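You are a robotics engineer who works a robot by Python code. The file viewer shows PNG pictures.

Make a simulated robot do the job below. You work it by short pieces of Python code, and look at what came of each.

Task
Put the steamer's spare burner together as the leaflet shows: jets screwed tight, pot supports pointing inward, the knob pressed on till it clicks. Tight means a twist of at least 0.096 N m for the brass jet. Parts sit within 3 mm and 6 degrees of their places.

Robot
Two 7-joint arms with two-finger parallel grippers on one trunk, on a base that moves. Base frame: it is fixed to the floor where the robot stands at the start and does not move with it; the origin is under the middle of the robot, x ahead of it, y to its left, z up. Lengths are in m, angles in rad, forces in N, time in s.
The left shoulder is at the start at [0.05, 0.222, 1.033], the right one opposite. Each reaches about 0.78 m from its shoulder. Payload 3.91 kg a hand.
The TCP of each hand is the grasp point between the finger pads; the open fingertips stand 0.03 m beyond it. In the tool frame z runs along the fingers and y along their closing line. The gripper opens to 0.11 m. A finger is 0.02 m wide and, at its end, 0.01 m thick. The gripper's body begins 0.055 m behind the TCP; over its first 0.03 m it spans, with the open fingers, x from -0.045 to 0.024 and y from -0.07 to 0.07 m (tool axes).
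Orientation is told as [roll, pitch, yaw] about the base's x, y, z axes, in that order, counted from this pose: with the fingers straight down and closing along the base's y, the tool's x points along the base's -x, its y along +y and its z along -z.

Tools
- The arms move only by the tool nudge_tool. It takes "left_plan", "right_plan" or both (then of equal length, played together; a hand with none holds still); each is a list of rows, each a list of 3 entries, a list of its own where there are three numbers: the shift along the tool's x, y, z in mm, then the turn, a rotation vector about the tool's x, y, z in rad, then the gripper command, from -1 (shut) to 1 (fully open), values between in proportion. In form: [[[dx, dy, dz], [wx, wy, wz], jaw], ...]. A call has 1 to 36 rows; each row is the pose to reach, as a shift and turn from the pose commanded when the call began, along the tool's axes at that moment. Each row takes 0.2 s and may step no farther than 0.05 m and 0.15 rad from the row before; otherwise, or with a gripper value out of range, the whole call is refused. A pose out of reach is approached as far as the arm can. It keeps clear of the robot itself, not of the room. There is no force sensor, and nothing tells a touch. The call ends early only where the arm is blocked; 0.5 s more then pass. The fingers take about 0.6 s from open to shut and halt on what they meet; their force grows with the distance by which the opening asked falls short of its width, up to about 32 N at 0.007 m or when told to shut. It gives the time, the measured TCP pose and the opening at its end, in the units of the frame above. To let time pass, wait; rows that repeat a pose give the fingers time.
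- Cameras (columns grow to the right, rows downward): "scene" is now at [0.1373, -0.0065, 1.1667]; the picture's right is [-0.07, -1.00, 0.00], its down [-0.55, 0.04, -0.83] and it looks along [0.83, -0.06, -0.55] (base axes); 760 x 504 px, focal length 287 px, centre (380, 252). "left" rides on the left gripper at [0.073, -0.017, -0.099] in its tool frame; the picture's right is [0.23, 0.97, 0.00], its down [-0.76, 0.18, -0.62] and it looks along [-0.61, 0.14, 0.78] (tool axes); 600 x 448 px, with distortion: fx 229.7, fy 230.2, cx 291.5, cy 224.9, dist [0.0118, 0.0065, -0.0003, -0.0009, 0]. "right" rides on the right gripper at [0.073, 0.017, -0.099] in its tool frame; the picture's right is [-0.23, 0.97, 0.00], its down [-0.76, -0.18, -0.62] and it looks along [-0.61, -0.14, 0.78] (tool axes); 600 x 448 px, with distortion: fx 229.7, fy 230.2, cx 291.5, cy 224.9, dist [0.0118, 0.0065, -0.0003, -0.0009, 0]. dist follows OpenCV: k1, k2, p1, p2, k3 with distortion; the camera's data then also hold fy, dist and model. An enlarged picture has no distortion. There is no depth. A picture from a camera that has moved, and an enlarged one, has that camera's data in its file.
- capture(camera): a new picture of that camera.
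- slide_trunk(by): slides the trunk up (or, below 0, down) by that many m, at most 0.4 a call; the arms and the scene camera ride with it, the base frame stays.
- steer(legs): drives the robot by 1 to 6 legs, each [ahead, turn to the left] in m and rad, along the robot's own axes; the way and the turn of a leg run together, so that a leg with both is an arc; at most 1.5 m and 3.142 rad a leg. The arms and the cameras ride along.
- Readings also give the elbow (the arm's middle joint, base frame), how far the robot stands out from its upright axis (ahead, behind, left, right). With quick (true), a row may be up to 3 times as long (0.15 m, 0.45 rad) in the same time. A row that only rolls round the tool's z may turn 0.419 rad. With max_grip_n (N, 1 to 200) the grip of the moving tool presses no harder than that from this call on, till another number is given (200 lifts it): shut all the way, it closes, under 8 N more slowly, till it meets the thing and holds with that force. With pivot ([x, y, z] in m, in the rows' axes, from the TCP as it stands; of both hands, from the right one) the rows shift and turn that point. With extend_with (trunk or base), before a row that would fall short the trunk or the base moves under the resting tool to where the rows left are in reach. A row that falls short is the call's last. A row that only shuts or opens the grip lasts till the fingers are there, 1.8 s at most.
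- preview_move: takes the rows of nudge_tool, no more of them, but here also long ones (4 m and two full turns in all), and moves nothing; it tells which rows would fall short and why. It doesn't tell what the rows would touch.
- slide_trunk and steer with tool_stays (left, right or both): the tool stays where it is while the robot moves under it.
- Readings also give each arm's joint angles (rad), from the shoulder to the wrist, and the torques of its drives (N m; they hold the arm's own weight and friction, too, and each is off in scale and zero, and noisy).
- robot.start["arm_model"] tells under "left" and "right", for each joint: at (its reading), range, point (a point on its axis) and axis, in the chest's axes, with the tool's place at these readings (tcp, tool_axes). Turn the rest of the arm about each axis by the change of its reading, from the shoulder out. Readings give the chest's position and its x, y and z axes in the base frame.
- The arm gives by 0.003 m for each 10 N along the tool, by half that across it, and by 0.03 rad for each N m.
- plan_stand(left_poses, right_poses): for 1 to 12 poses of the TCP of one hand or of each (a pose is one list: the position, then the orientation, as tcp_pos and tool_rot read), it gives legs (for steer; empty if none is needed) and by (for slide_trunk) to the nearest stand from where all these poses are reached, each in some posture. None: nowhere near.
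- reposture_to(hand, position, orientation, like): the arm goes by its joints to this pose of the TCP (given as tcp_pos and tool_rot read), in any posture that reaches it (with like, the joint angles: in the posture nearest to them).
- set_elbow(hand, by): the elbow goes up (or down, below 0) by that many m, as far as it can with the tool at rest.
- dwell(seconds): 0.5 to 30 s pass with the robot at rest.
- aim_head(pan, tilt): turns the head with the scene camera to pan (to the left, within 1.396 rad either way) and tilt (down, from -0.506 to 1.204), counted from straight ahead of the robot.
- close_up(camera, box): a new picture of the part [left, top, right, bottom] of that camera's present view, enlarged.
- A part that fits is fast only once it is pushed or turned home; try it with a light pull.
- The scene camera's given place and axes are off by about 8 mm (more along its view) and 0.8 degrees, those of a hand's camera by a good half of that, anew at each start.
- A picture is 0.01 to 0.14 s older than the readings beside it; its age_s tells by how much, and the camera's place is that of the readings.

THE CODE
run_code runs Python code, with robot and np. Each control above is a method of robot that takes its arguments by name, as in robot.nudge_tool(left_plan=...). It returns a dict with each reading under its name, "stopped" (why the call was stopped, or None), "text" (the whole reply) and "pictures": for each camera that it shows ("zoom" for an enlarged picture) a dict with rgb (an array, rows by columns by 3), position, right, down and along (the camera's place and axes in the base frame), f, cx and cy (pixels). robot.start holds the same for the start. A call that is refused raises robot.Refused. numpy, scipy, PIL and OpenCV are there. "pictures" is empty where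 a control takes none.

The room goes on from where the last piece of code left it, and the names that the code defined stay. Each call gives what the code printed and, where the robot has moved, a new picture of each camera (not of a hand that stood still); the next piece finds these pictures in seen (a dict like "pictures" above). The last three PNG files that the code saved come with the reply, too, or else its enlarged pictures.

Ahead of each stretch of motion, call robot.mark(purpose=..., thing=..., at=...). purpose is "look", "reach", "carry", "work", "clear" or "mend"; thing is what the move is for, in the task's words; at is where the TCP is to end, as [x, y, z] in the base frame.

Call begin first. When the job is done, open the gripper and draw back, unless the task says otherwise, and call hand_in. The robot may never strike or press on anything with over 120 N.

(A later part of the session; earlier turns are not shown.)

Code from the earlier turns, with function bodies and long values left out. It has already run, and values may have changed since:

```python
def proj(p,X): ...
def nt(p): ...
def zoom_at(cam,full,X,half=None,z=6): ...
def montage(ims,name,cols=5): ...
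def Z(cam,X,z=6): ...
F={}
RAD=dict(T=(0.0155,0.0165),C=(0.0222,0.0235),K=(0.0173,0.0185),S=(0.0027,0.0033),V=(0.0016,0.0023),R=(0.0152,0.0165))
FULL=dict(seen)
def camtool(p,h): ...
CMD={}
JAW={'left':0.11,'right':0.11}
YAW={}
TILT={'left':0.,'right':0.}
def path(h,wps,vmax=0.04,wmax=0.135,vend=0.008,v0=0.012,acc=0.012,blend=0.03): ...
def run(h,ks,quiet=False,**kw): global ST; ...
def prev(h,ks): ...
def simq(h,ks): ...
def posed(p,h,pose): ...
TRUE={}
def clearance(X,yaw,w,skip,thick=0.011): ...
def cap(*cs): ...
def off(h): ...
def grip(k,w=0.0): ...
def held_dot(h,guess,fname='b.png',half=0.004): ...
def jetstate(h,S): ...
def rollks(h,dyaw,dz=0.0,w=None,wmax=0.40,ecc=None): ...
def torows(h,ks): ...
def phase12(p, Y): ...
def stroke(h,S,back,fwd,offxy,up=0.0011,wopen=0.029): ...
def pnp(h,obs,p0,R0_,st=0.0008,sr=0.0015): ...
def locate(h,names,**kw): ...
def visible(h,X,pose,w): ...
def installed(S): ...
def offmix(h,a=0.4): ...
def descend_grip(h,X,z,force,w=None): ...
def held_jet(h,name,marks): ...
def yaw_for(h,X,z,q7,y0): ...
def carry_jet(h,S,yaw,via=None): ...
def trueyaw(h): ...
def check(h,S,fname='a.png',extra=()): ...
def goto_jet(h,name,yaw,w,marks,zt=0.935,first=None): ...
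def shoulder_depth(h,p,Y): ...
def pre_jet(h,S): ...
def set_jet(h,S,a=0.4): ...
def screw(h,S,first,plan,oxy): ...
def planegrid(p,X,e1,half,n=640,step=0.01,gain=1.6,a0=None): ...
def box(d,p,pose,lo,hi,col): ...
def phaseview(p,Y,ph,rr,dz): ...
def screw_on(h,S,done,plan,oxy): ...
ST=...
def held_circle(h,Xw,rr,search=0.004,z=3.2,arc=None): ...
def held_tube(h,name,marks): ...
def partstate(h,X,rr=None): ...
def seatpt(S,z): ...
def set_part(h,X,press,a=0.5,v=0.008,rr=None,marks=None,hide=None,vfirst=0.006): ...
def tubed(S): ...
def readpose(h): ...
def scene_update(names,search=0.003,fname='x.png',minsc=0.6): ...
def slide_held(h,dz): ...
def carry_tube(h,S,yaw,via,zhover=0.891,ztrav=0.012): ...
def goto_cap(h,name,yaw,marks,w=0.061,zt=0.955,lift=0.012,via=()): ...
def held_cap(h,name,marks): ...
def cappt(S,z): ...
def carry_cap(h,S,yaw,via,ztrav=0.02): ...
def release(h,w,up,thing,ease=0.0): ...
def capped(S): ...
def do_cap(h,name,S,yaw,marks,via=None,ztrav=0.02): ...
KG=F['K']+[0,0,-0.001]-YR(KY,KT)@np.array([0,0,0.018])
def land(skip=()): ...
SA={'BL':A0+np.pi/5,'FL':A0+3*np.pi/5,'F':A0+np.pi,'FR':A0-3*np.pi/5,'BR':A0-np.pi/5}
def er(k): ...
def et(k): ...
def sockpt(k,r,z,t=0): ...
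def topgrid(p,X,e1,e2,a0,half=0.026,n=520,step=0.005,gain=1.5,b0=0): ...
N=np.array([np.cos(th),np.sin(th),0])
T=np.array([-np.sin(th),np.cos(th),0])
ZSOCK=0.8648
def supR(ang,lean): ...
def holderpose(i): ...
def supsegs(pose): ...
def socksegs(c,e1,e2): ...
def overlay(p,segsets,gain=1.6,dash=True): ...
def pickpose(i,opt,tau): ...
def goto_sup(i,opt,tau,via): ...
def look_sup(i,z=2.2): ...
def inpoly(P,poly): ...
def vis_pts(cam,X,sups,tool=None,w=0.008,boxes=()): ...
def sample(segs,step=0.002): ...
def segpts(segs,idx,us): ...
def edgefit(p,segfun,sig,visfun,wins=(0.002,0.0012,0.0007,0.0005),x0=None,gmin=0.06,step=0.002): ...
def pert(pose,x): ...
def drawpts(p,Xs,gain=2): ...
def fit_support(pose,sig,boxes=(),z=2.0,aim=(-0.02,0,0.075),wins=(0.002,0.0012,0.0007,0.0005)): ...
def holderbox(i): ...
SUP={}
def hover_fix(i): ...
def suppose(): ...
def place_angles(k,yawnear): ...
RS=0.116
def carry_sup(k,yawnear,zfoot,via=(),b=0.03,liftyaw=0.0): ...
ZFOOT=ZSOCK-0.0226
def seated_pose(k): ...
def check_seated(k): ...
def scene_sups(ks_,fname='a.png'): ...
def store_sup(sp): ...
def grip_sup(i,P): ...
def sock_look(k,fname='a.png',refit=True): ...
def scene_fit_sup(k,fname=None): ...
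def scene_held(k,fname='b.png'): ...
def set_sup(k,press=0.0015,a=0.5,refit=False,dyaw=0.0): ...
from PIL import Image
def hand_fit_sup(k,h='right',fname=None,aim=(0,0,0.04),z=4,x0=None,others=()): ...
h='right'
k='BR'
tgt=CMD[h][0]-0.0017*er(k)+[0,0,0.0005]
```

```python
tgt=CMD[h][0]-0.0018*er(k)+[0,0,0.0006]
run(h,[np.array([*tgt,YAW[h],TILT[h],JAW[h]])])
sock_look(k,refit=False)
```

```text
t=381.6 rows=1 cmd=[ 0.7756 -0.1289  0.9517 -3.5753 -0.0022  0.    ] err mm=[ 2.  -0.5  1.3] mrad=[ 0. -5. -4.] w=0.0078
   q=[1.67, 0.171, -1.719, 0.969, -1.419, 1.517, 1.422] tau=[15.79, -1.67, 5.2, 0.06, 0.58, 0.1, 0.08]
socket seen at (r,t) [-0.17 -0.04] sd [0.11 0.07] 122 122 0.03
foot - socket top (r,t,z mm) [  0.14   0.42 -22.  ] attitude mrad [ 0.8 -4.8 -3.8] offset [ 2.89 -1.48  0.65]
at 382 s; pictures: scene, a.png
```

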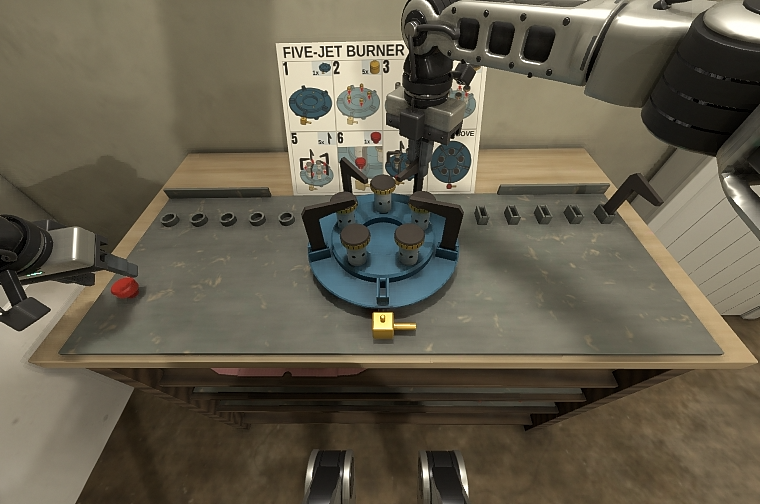

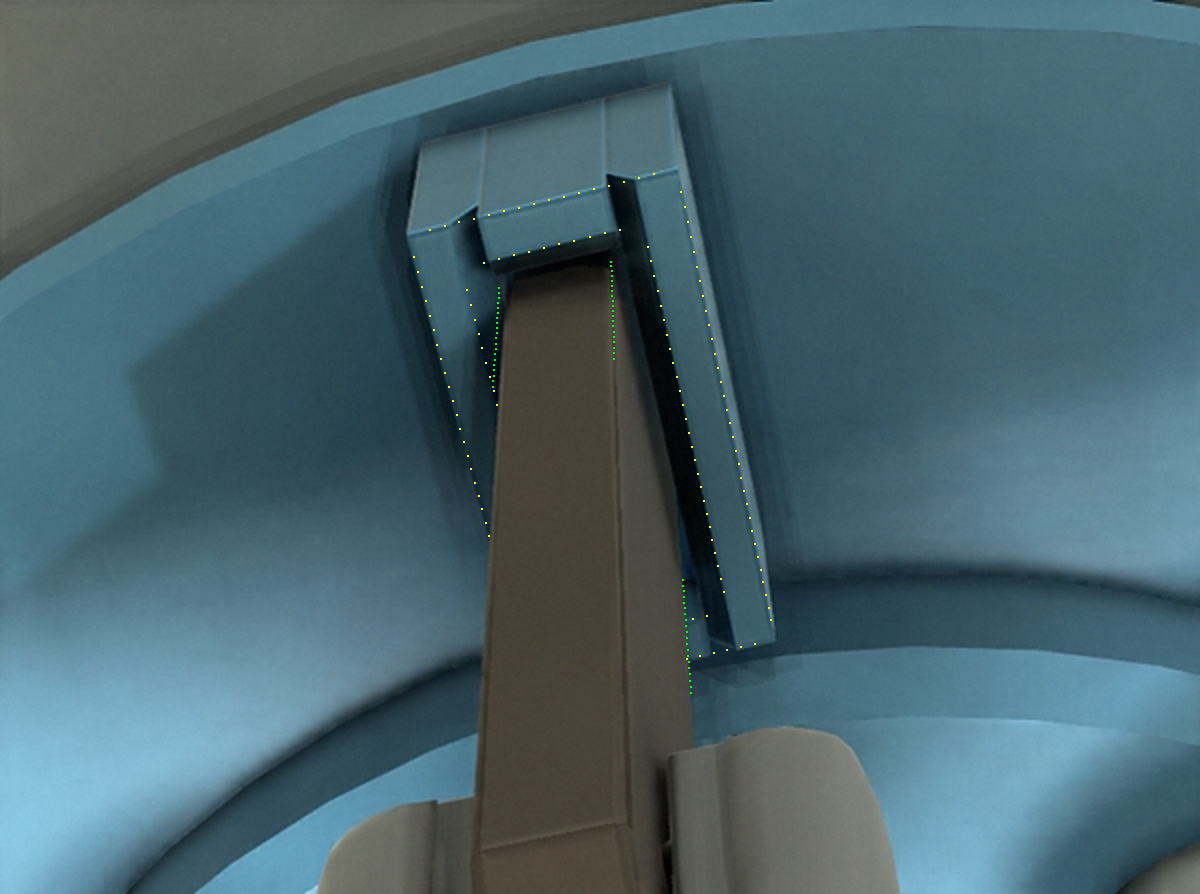

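```python
def release(h,w,up,thing,ease=0.0):
    ev=np.array([0,0,ease]) if np.isscalar(ease) else np.array(ease)
    p0=CMD[h][0]+ev; robot.mark(purpose='clear',thing=thing,at=list(p0+[0,0,up]))
    ks=[np.array([*p0,YAW[h],TILT[h],JAW[h]])] if np.any(ev) else []
    ks.append(np.array([*p0,YAW[h],TILT[h],w]))
    keep=CMD[h]; CMD[h]=(p0,keep[1]); JAW[h]=w
    ks+=path(h,[dict(p=p0+[0,0,up],v=0.02)],vend=0.012,v0=0.008); CMD[h]=keep
    return run(h,ks,quiet=True)
release('right',0.024,0.050,'pot support',ease=0.0012*er('BR'))
p0=CMD['right'][0]
P=goto_sup(4,'B',0.0,[dict(p=p0+[0.005,-0.025,0.004],b=0.012)])
cap('right'); TRUE['right']=readpose('right'); hover_fix(4)
cap('scene'); scene_fit_sup('BR','a.png');scene_fit_sup('BL');
```

```text
13 every row is in reach [ 1.7214  0.8907 -1.7555  0.9198 -1.4565  1.5117  0.0256]
t=386.2 rows=13 cmd=[ 0.8431 -0.5157  0.9639 -2.947   0.063   0.026 ] err mm=[-0.2  1.6 -0.8] mrad=[1. 1. 2.] w=0.0248
   q=[1.684, 0.895, -1.698, 0.927, -1.491, 1.52, 0.033] tau=[13.35, -0.96, 5.21, -0.13, 0.07, -0.19, -0.01]
support fit (u,v,w mm; mrad) [ 0.55 -0.24 -0.32  6.25  0.39  0.31] sd [0.44 0.09 0.6  1.8  2.87 1.95] {'n': 250, 'N': 250, 'med': 0.07}
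offset [-0.87  1.63  0.18]
BR support fit [-0.81  0.57  0.28  4.6  -8.09 -5.41] sd [0.65 0.35 0.51 3.38 4.49 3.34] {'n': 213, 'N': 235, 'med': 0.13}
socket [0.58 0.27 1.24] [0.65 0.34 0.58] 35 114
BL support fit [ -0.98  -0.54  -0.95  -3.93 -31.07   3.31] sd [0.66 0.34 0.52 3.45 4.87 2.98] {'n': 219, 'N': 235, 'med': 0.1}
socket [-0.22 -0.12  0.01] [0.65 0.33 0.58] 42 115
at 386 s; pictures: scene, right, x.png, a.png
```

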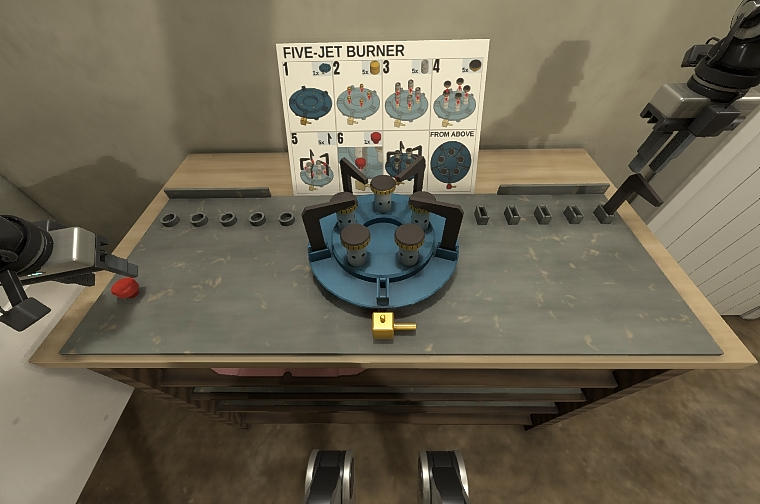

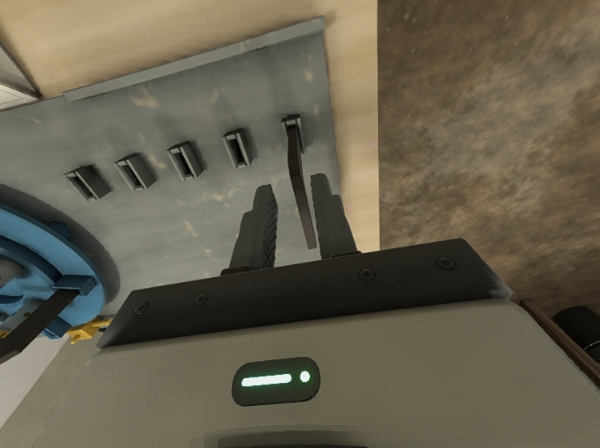

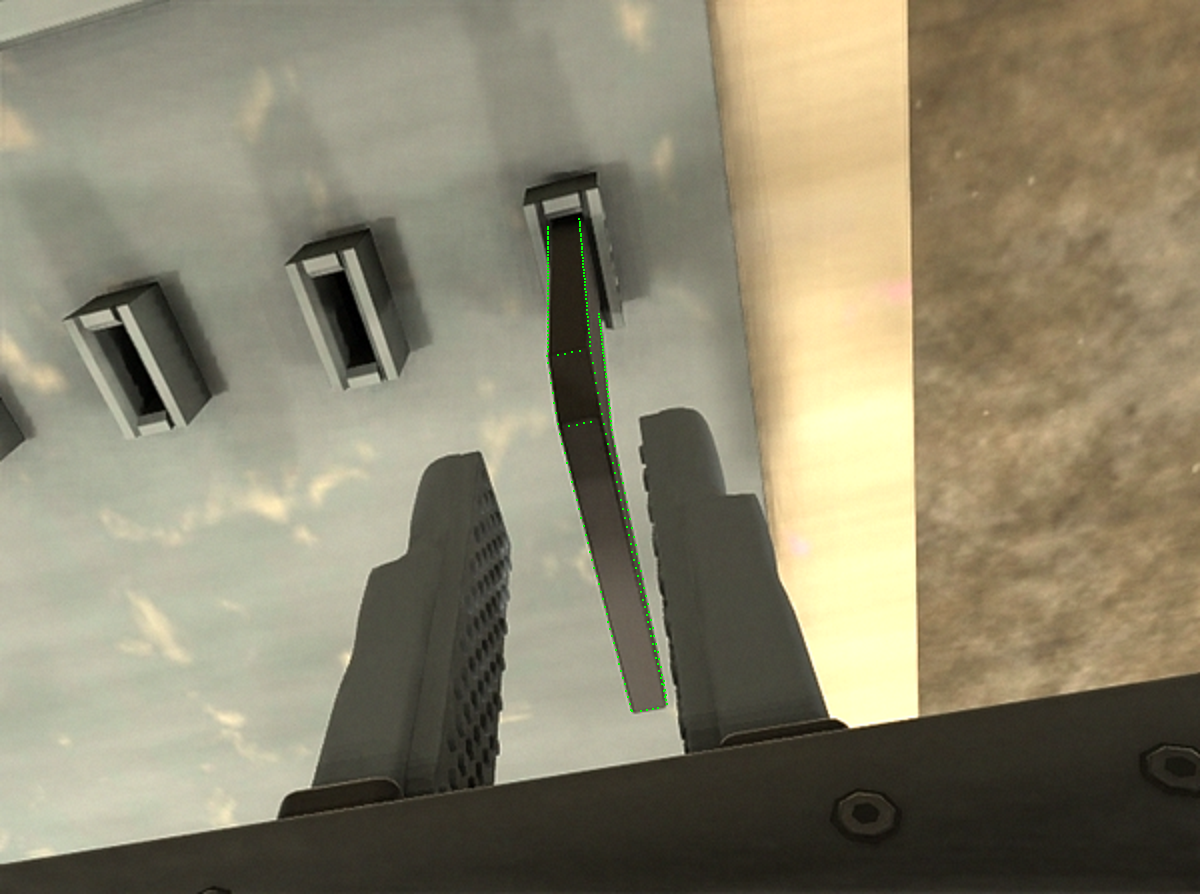

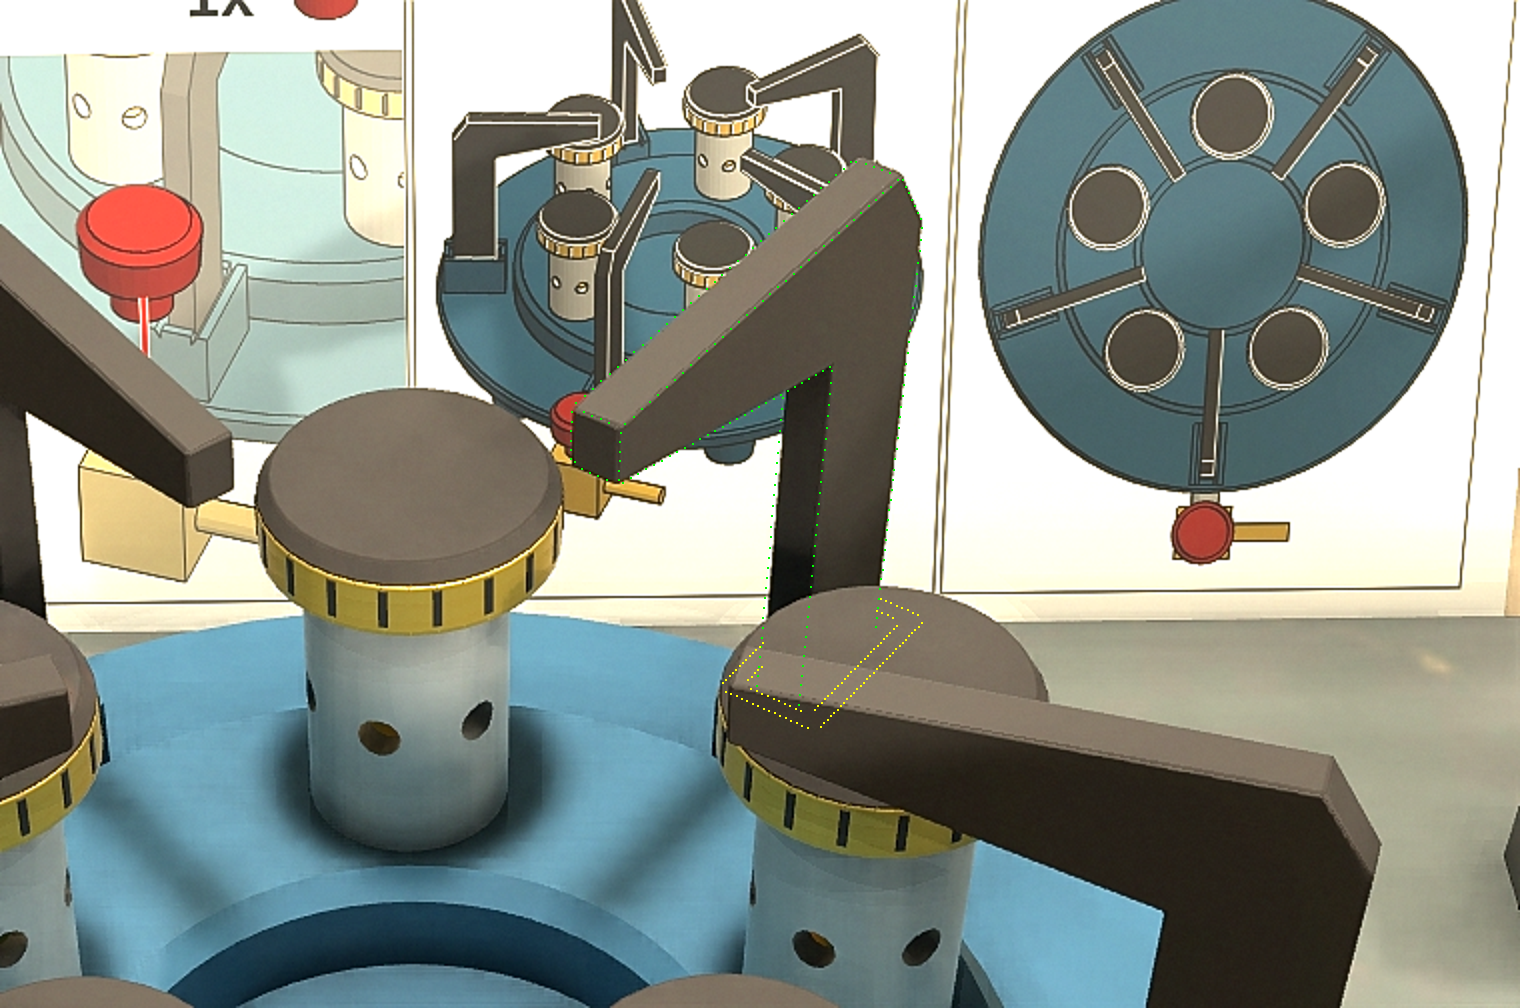

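```python
grip_sup(4,P)
SUP['o']=SUP['o']+[0.0006,0.00005,-0.0007]
v=0.535*N-0.365*T
carry_sup('F',0.1946,0.902,via=[dict(p=[v[0],v[1],0],yaw=-0.62,tilt=0.015,b=0.06)],b=0.028)
sock_look('F',refit=False)
scene_held('F')
```

```text
t=387.9 rows=5 cmd=[ 0.8437 -0.5167  0.9189 -2.947   0.063   0.    ] err mm=[-0.   0.7  0.4] mrad=[-1.  1. -0.] w=0.0076
   q=[1.592, 0.89, -1.702, 0.913, -1.492, 1.428, 0.026] tau=[13.09, -1.22, 4.88, 0.48, 0.21, -0.12, 0.08]
foot in tool [  1.07   0.1  109.9 ] w [-0.0007  0.     -1.    ]
support fit (u,v,w mm; mrad) [ 0.85  0.04 -0.36  0.04  0.    0.01] sd [0.37 0.08 0.59 0.49 1.94 0.5 ] {'n': 122, 'N': 123, 'med': 0.1}
foot in tool [  1.92   0.1  110.25] w [-0.0007  0.     -1.    ]
yaw,tilt 0.19459137914365143 -0.0007415878024307904
[[0.737, -0.67, 0.819, -2.947], [0.737, -0.67, 0.831, -2.947], [0.737, -0.67, 0.844, -2.947], [0.737, -0.67, 0.866, -2.947], [0.734, -0.665, 0.898, -2.911], [0.723, -0.646, 0.902, -2.775], [0.711, -0.627, 0.902, -2.64], [0.699, -0.608, 0.902, -2.504], [0.687, -0.59, 0.902, -2.368], [0.675, -0.571, 0.902, -2.232], [0.662, -0.553, 0.902, -2.096], [0.65, -0.535, 0.902, -1.961], [0.638, -0.517, 0.902, -1.825], [0.626, -0.499, 0.902, -1.689], [0.614, -0.481, 0.902, -1.553], [0.602, -0.464, 0.902, -1.417], [0.589, -0.446, 0.902, -1.282], [0.578, -0.429, 0.902, -1.146], [0.566, -0.411, 0.902, -1.01], [0.554, -0.394, 0.902, -0.874], [0.543, -0.376, 0.902, -0.738], [0.536, -0.356, 0.902, -0.603], [0.532, -0.334, 0.902, -0.467], [0.532, -0.309, 0.902, -0.331], [0.532, -0.284, 0.902, -0.195], [0.532, -0.26, 0.902, -0.059], [0.532, -0.235, 0.902, 0.075], [0.532, -0.216, 0.899, 0.179], [0.532, -0.213, 0.88, 0.195], [0.532, -0.213, 0.872, 0.195]]
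30 every row is in reach [ 1.7608  0.2829 -1.6095  1.8447 -1.392   1.5357 -1.5815]
t=394.3 rows=30 cmd=[ 0.566  -0.1058  0.9811  0.1946 -0.0007  0.    ] err mm=[-0.2 -0.9  1.8] mrad=[ 5.  7. -2.] w=0.0076
   q=[1.716, 0.29, -1.574, 1.847, -1.422, 1.566, -1.58] tau=[12.69, 0.45, 6.74, -0.24, 0.13, -0.08, 0.01]
socket seen at (r,t) [ 0.43 -0.24] sd [0.12 0.08] 122 124 0.13
foot - socket top (r,t,z mm) [1.1  0.18 8.68] attitude mrad [-5.2 -6.  -0.4] offset [ 0.51 -1.63  1.96]
scene: socket [-0.21  0.03] sup [-0.75 -0.29 -0.1  -0.21  4.04  0.27] 171 176 foot-socket [ 0.17 -0.16  8.58] att [-5.4 -1.9 -0.1]
at 394 s; pictures: scene, right, a.png, b.png
```

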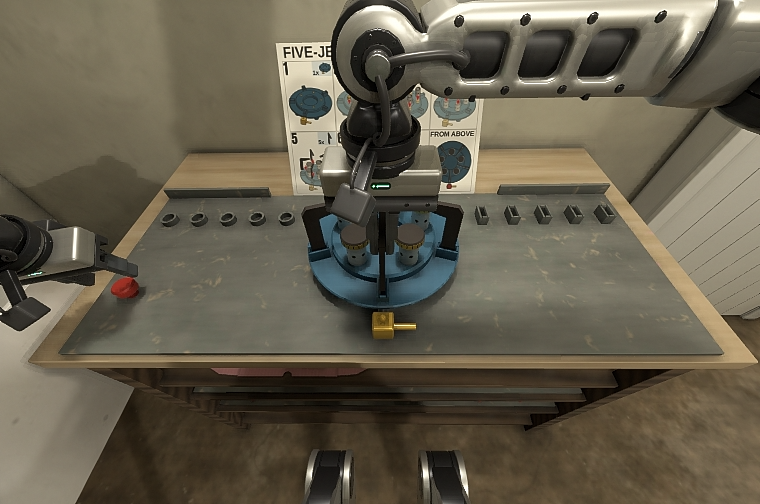

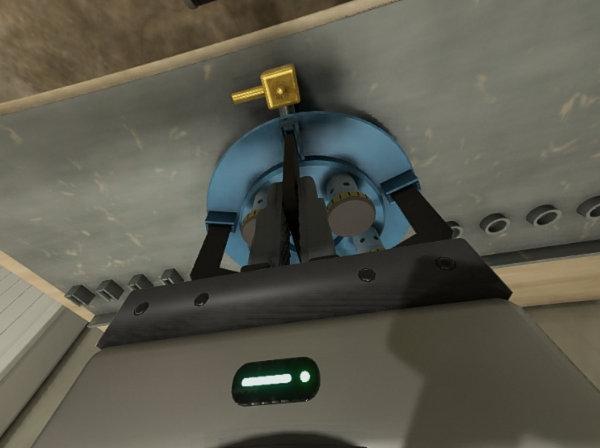

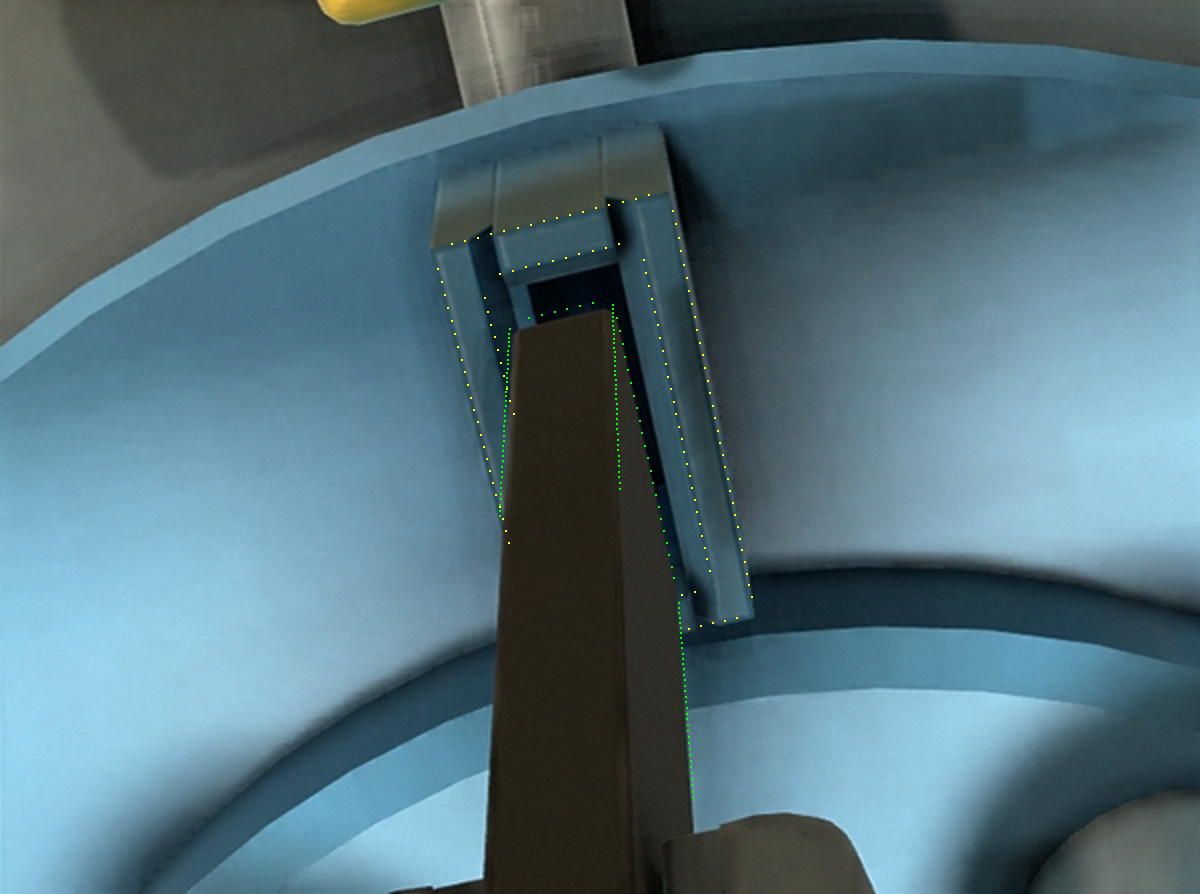

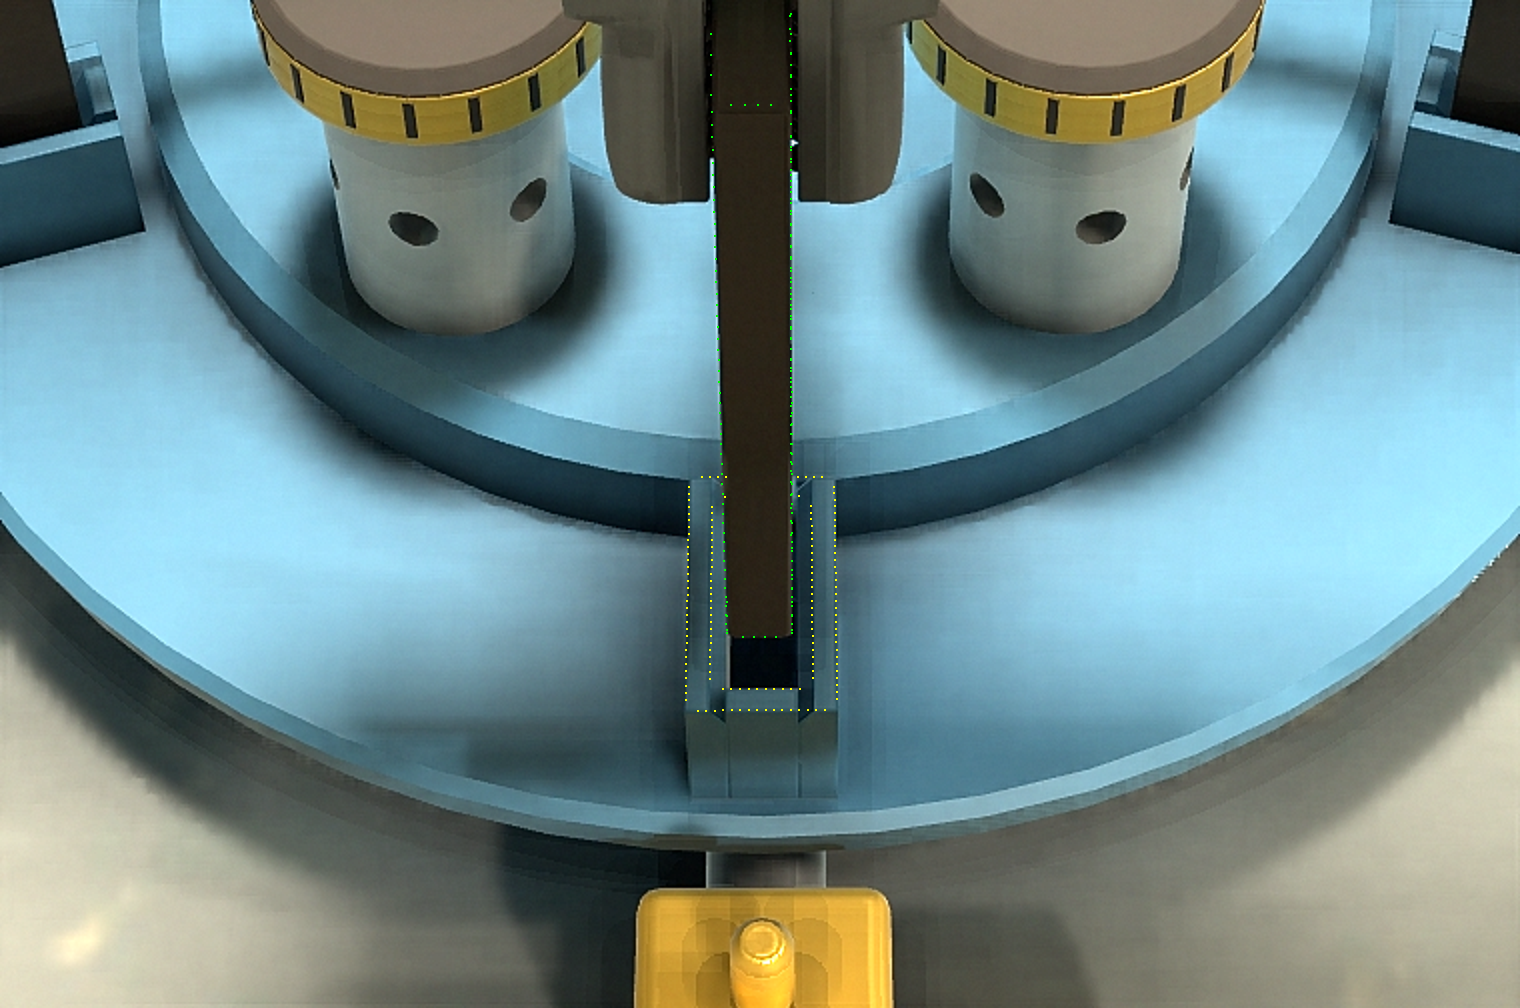

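```python
full=posed(FULL['right'],'right',TRUE['right']); pv1=posed(zoom_at('right',full,F['V'],z=6),'right',TRUE['right'])
def set_sup(k,press=0.0015,a=0.5,refit=False,dyaw=0.0,dr=0.0):
    h='right'; Rt=CMD[h][1]; Rtrue=TRUE[h][1]; p0=CMD[h][0]
    tgt=sockpt(k,RS+dr,ZFOOT-press)-Rtrue@SUP['o']-offmix(h,a)
    run(h,path(h,[dict(p=[tgt[0],tgt[1],p0[2]-0.004],yaw=YAW[h]+dyaw,b=0.0015,v=0.004),dict(p=[tgt[0],tgt[1],p0[2]-0.013],b=0.002,v=0.004),dict(p=tgt,v=0.007)],vend=0.0015,v0=0.004,acc=0.004))
    return sock_look(k,refit=refit)
set_sup('F',press=0.001,a=0.6,dr=-0.0005)
scene_held('F')
full=posed(FULL['right'],'right',TRUE['right']); pv2=posed(zoom_at('right',full,F['V'],z=6),'right',TRUE['right'])
drawpts(pv2,[(np.array([F['V']]),(0,255,0))],gain=1.4).save('x.png')
```

```text
t=396.0 rows=7 cmd=[ 0.5674 -0.1056  0.9494  0.1946 -0.0007  0.    ] err mm=[-2.  -1.7  2.8] mrad=[ 2.  3. -2.] w=0.0076
   q=[1.663, 0.288, -1.621, 1.854, -1.491, 1.52, -1.574] tau=[9.81, -0.46, 4.46, -0.58, -0.55, -0.2, 0.04]
socket seen at (r,t) [ 1.33 -0.96] sd [0.13 0.07] 111 117 0.06
foot - socket top (r,t,z mm) [ -0.6    0.54 -22.2 ] attitude mrad [-3.8 -3.4 -2. ] offset [ 0.52 -1.71  2.7 ]
scene: socket [-0.36 -0.02] sup [ 0.44 -0.13 -0.18 -0.23  0.15  0.31] 151 154 foot-socket [  0.18   0.41 -22.37] att [-4.  -3.3 -1.7]
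at 396 s; pictures: scene, right, a.png, b.png, x.png
```

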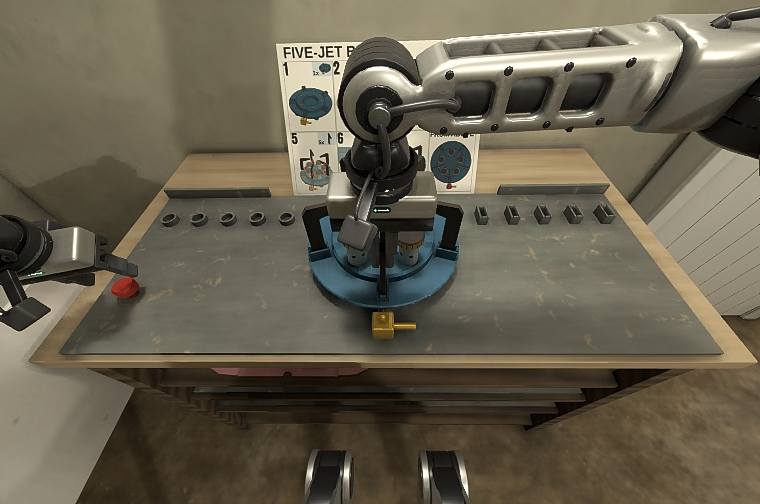

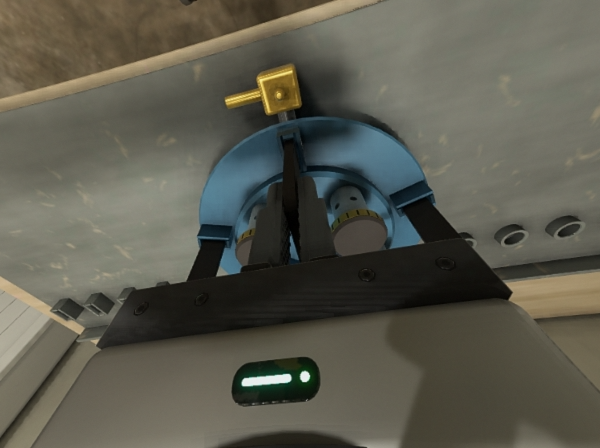

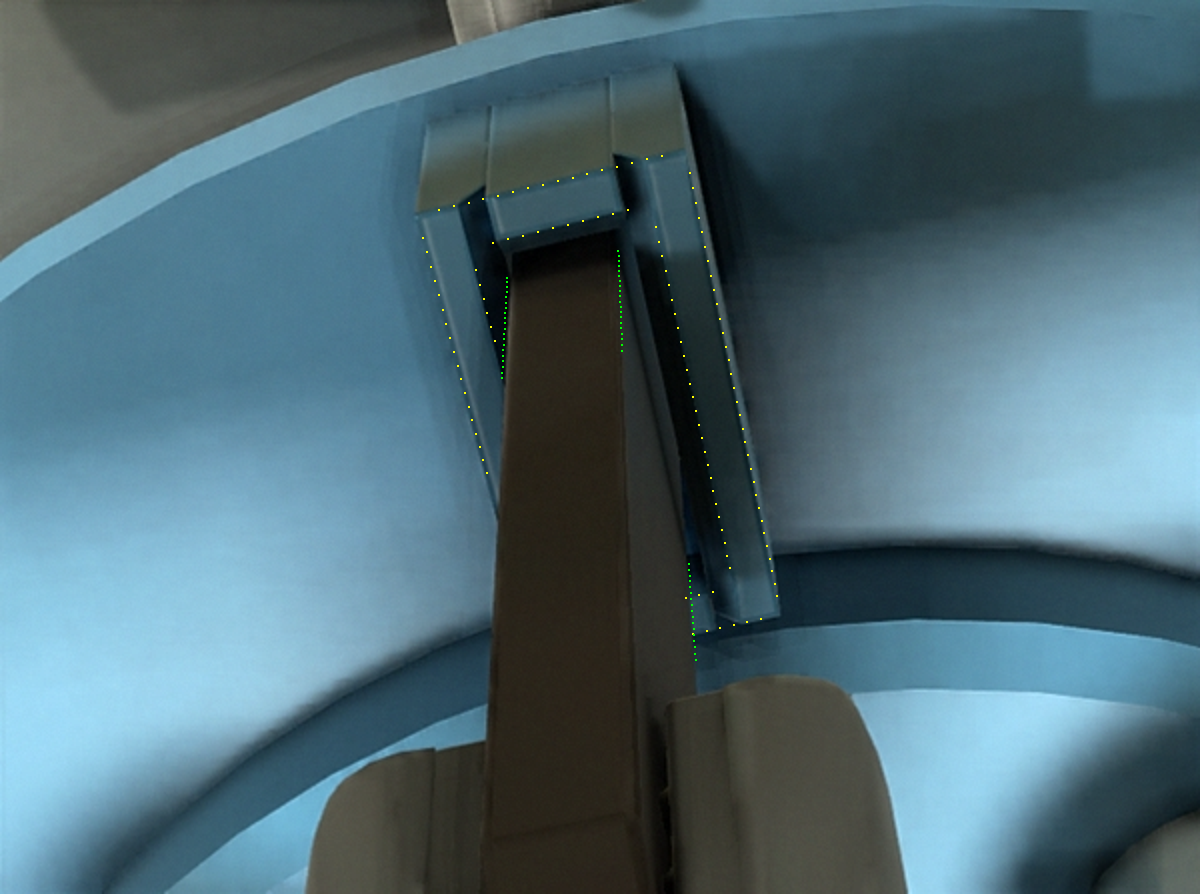

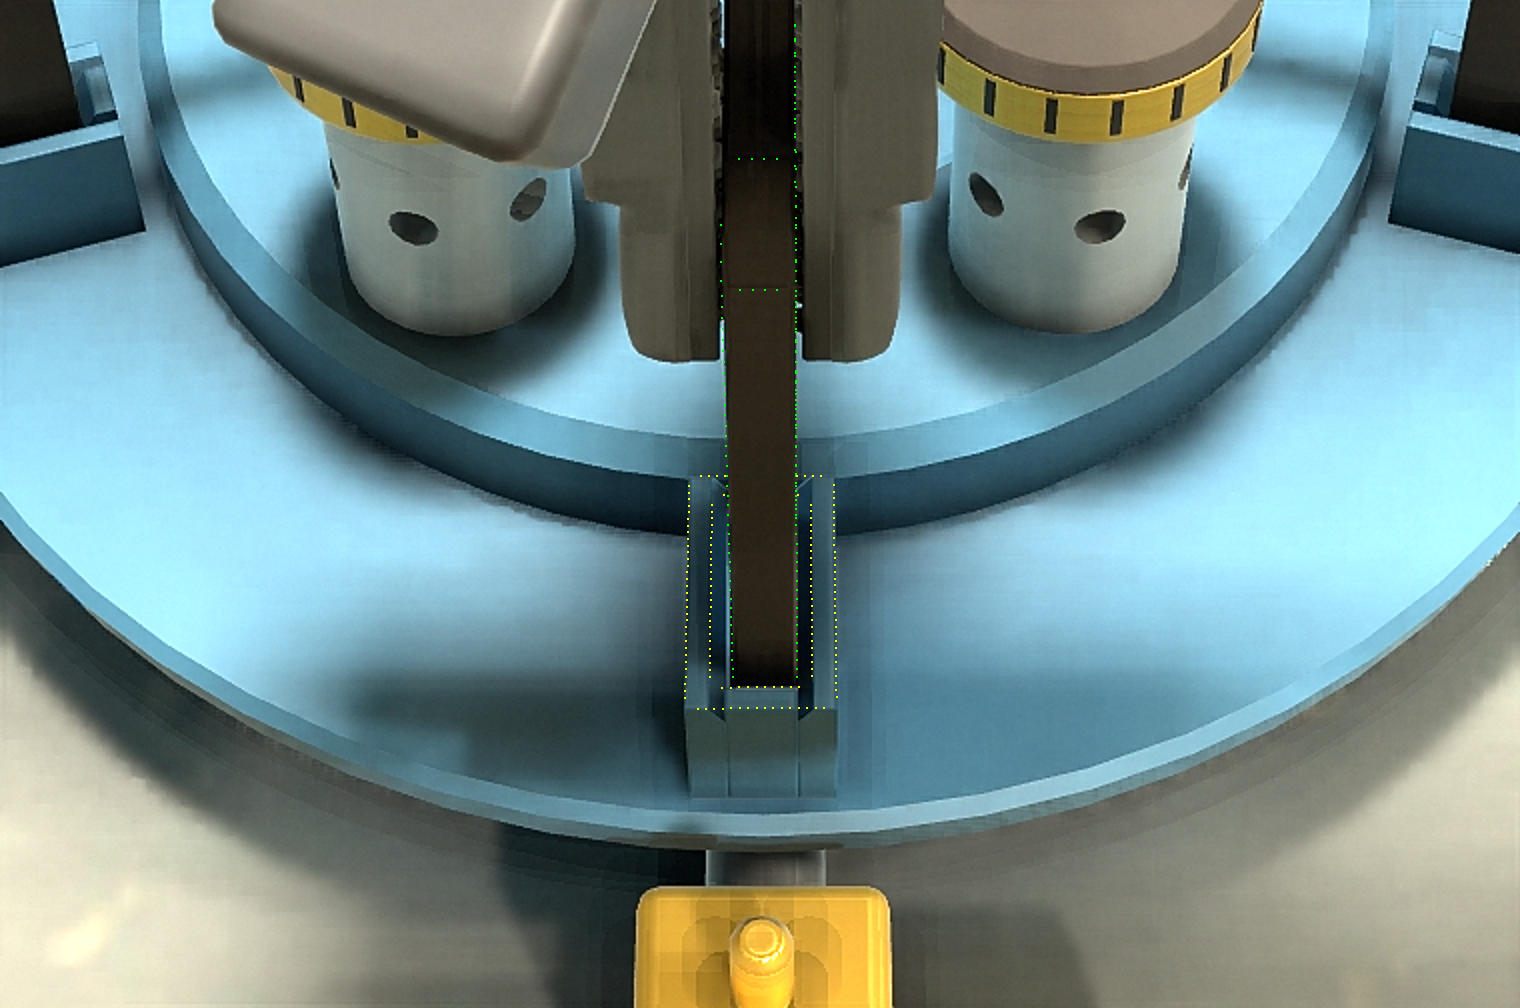

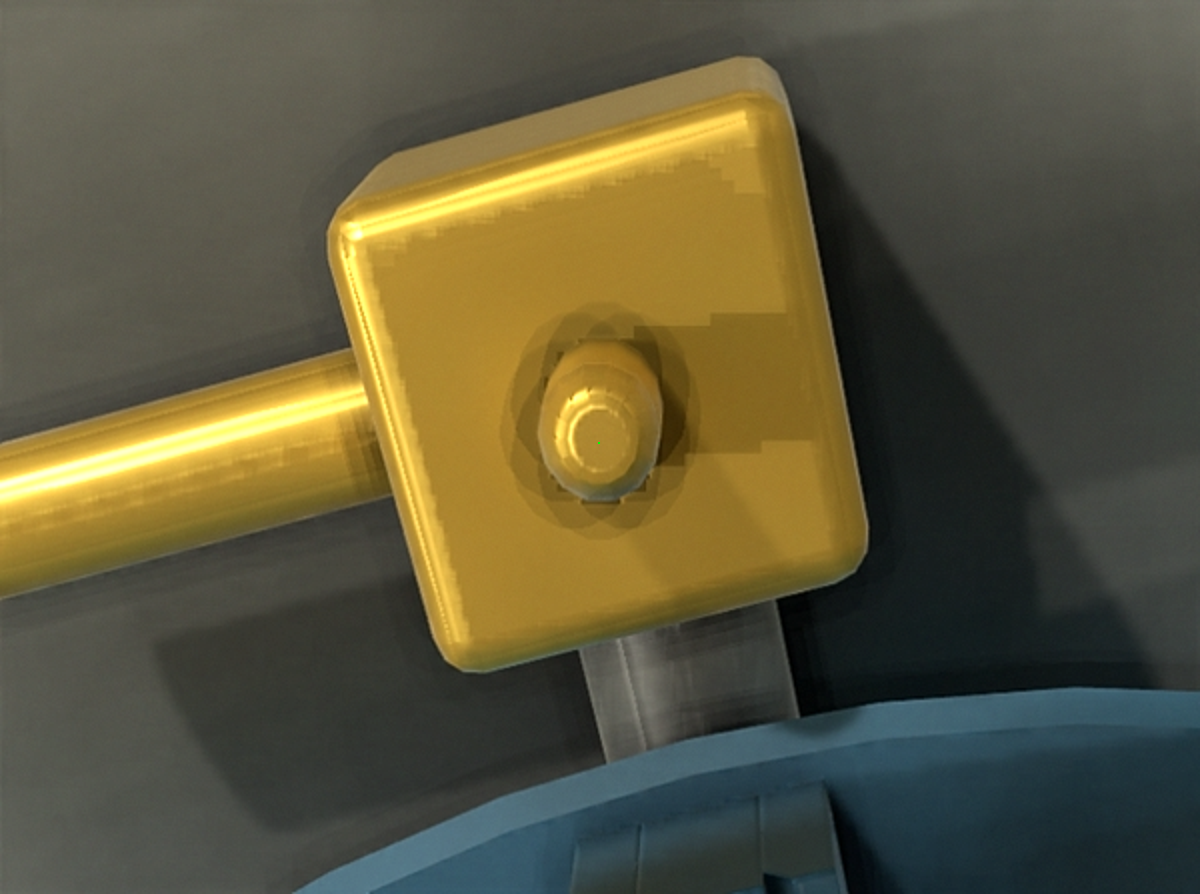

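```python
cap('left'); TRUE['left']=readpose('left')
full=posed(FULL['left'],'left',TRUE['left']); print(proj(full,sockpt('F',RS,ZSOCK)))
Image.fromarray(full['rgb']).resize((1200,896),Image.BICUBIC).save('a.png')
u,v=proj(full,sockpt('F',RS,ZSOCK))
if 0<u<600 and 0<v<448:
    p=posed(zoom_at('left',full,sockpt('F',RS,ZSOCK+0.02),z=6),'left',TRUE['left']); drawpts(p,[(np.array([sockpt('F',RS,ZSOCK)]),(0,255,0))],gain=1.6).save('b.png')
```

```text
[88598.8699 36772.0081]
at 396 s; pictures: a.png
```

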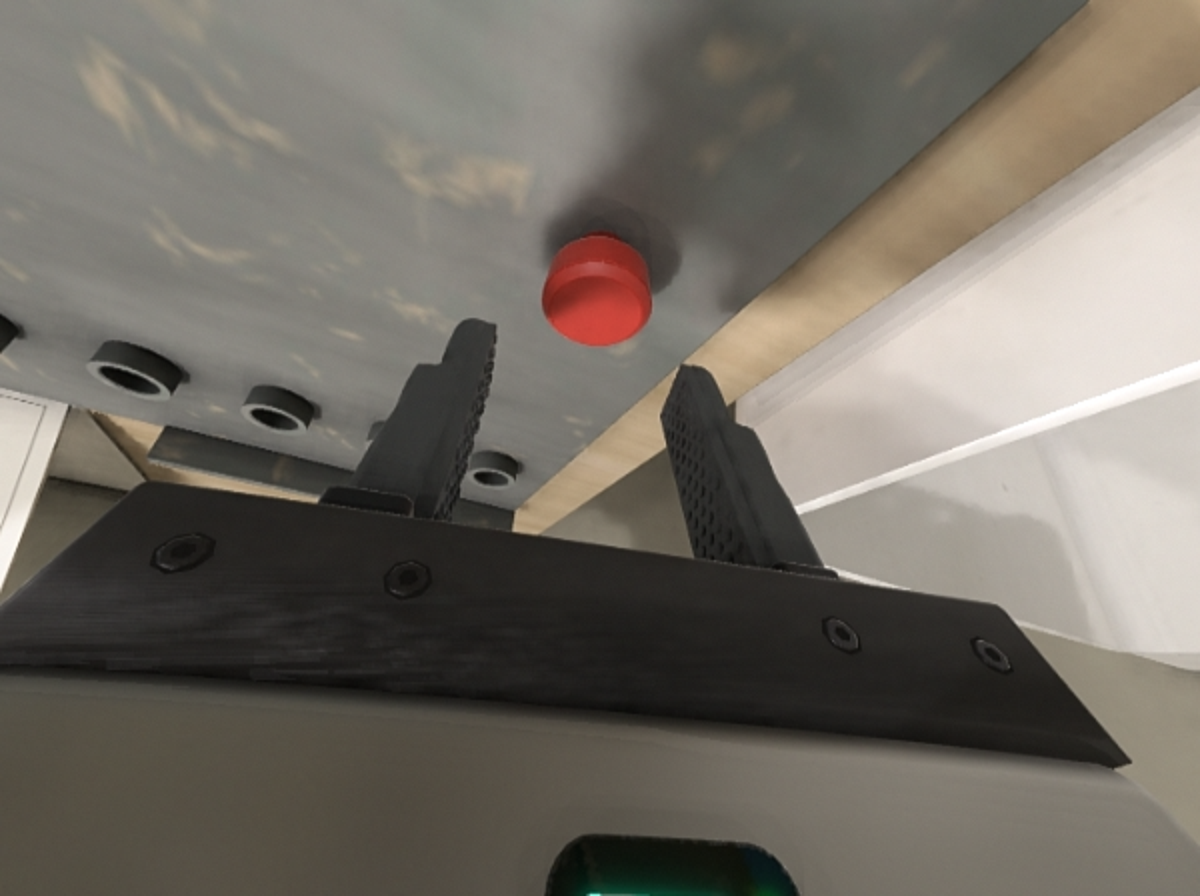

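```python
h='right'
p0=CMD[h][0]+[0,0,0.0025]-0.0005*er('F'); park=0.47*N-0.52*T+[0,0,1.03]
robot.mark(purpose='clear',thing='pot support',at=list(park))
ks=[np.array([*p0,YAW[h],TILT[h],0.0]),np.array([*p0,YAW[h],TILT[h],0.024])]
keep=(CMD[h],JAW[h]); CMD[h]=(p0,keep[0][1]); JAW[h]=0.024
ks+=path(h,[dict(p=p0+[0,0,0.062],v=0.02,b=0.016),dict(p=park,w=0.08,yaw=0.0)],vend=0.008,v0=0.008); CMD[h],JAW[h]=keep
print(np.round([nt(k_[:3]) for k_ in ks],3).tolist())
r=robot.preview_move(right_plan=torows(h,ks)); print(r['text']); assert 'every row is in reach' in r['text']
run(h,ks)
cap('scene')
for k in SA: scene_fit_sup(k,'a.png' if k=='F' else None)
print(KG,F['K'],RAD)
locate('left',['K','R1','R2','R3','R5'])
```

```text
[[0.537, -0.213, 0.952], [0.537, -0.213, 0.952], [0.537, -0.213, 0.965], [0.537, -0.213, 0.983], [0.537, -0.214, 1.002], [0.532, -0.234, 1.015], [0.525, -0.269, 1.017], [0.517, -0.305, 1.019], [0.509, -0.342, 1.021], [0.501, -0.379, 1.023], [0.493, -0.415, 1.025], [0.485, -0.452, 1.026], [0.478, -0.485, 1.028], [0.473, -0.507, 1.029], [0.47, -0.52, 1.03]]
every row is in reach
t=399.9 rows=15 cmd=[ 0.5617 -0.4193  1.03    0.     -0.0007  0.08  ] err mm=[-1.2 -0.1  0.9] mrad=[-2. -4.  2.] w=0.0795
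   q=[1.796, 1.431, -1.426, 2.314, -1.299, 1.815, -2.023] tau=[5.99, -2.63, 4.91, -0.53, 0.03, 0.07, 0.08]
BL support fit [ -1.01  -0.56  -0.98  -4.06 -32.28   3.52] sd [0.66 0.34 0.51 3.42 4.78 2.99] {'n': 218, 'N': 235, 'med': 0.12}
socket [-0.08 -0.14  0.21] [0.67 0.34 0.59] 39 114
FL support fit [-1.37  0.16  0.55 -1.76 -7.21 -1.54] sd [0.1  0.46 0.41 4.72 2.34 4.64] {'n': 237, 'N': 239, 'med': 0.08}
socket [-0.13  0.08  0.1 ] [0.09 0.42 0.48] 122 122
F support fit [-0.42  0.37  0.77 -1.17  8.43 -0.71] sd [ 0.81  0.06  1.1   1.65 25.54  1.89] {'n': 241, 'N': 241, 'med': 0.06}
socket [-0.16 -0.07 -0.13] [0.53 0.07 0.81] 133 134
FR support fit [-1.66 -0.28  0.79  1.83 -8.36  4.65] sd [0.09 0.46 0.41 4.73 2.29 4.49] {'n': 260, 'N': 260, 'med': 0.09}
socket [-0.28 -0.1   0.11] [0.09 0.42 0.49] 120 120
BR support fit [-0.79  0.58  0.21  4.66 -8.24 -5.24] sd [0.65 0.35 0.51 3.37 4.41 3.3 ] {'n': 213, 'N': 235, 'med': 0.13}
socket [0.74 0.02 0.84] [0.67 0.35 0.59] 31 114
[0.497  0.3253 0.8509] [0.5033 0.3283 0.8354] {'T': (0.0155, 0.0165), 'C': (0.0222, 0.0235), 'K': (0.0173, 0.0185), 'S': (0.00288, 0.00305), 'V': (0.0019, 0.00205), 'R': (0.0152, 0.0165)}
locate left: true-read mm [-0.3 -0.8 -0.6] true-cmd mm [ 0.01 -1.87  0.55] mrad [-1.8  1.4  2. ] {'K': 0.39, 'R1': 0.07, 'R2': 0.04, 'R3': 0.08}
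at 400 s; pictures: scene, right, a.png
```

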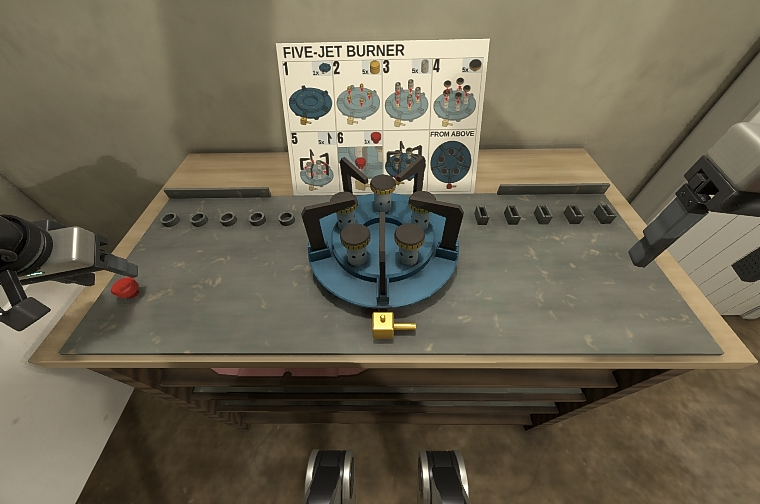

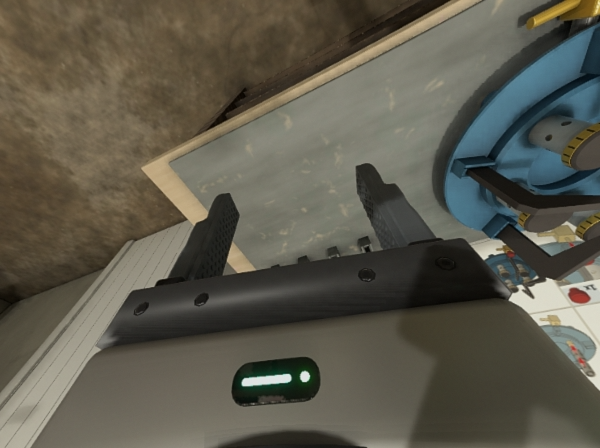

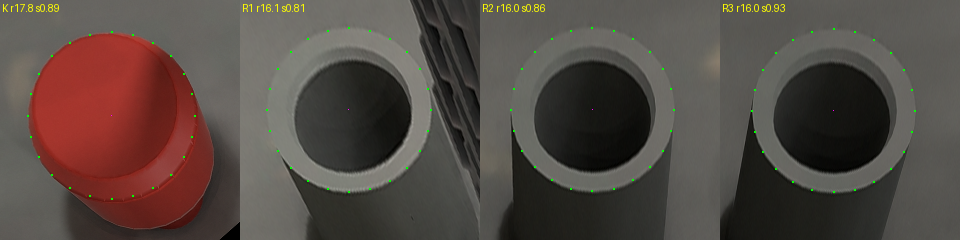

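```python
ps=Z('scene',F['K']); pl=posed(zoom_at('left',posed(FULL['left'],'left',TRUE['left']),F['K']-[0,0,0.01],z=4),'left',TRUE['left']); pv=Z('scene',F['V'])
def crop(p,X,half=150,gain=1.3,pts=()):
    im=drawpts(p,list(pts) if len(pts) else [(np.array([X]),(0,255,0))],gain=gain); u,v=proj(p,X)*2
    return im.crop((int(u-half),int(v-half),int(u+half),int(v+half))).resize((600,600),Image.BICUBIC)
montage([crop(ps,F['K']-[0,0,0.008],230),crop(pl,F['K']-[0,0,0.008],330),crop(pv,F['V']-[0,0,0.01],260)],'a.png',cols=3)
```

```text
at 400 s; pictures: a.png
```

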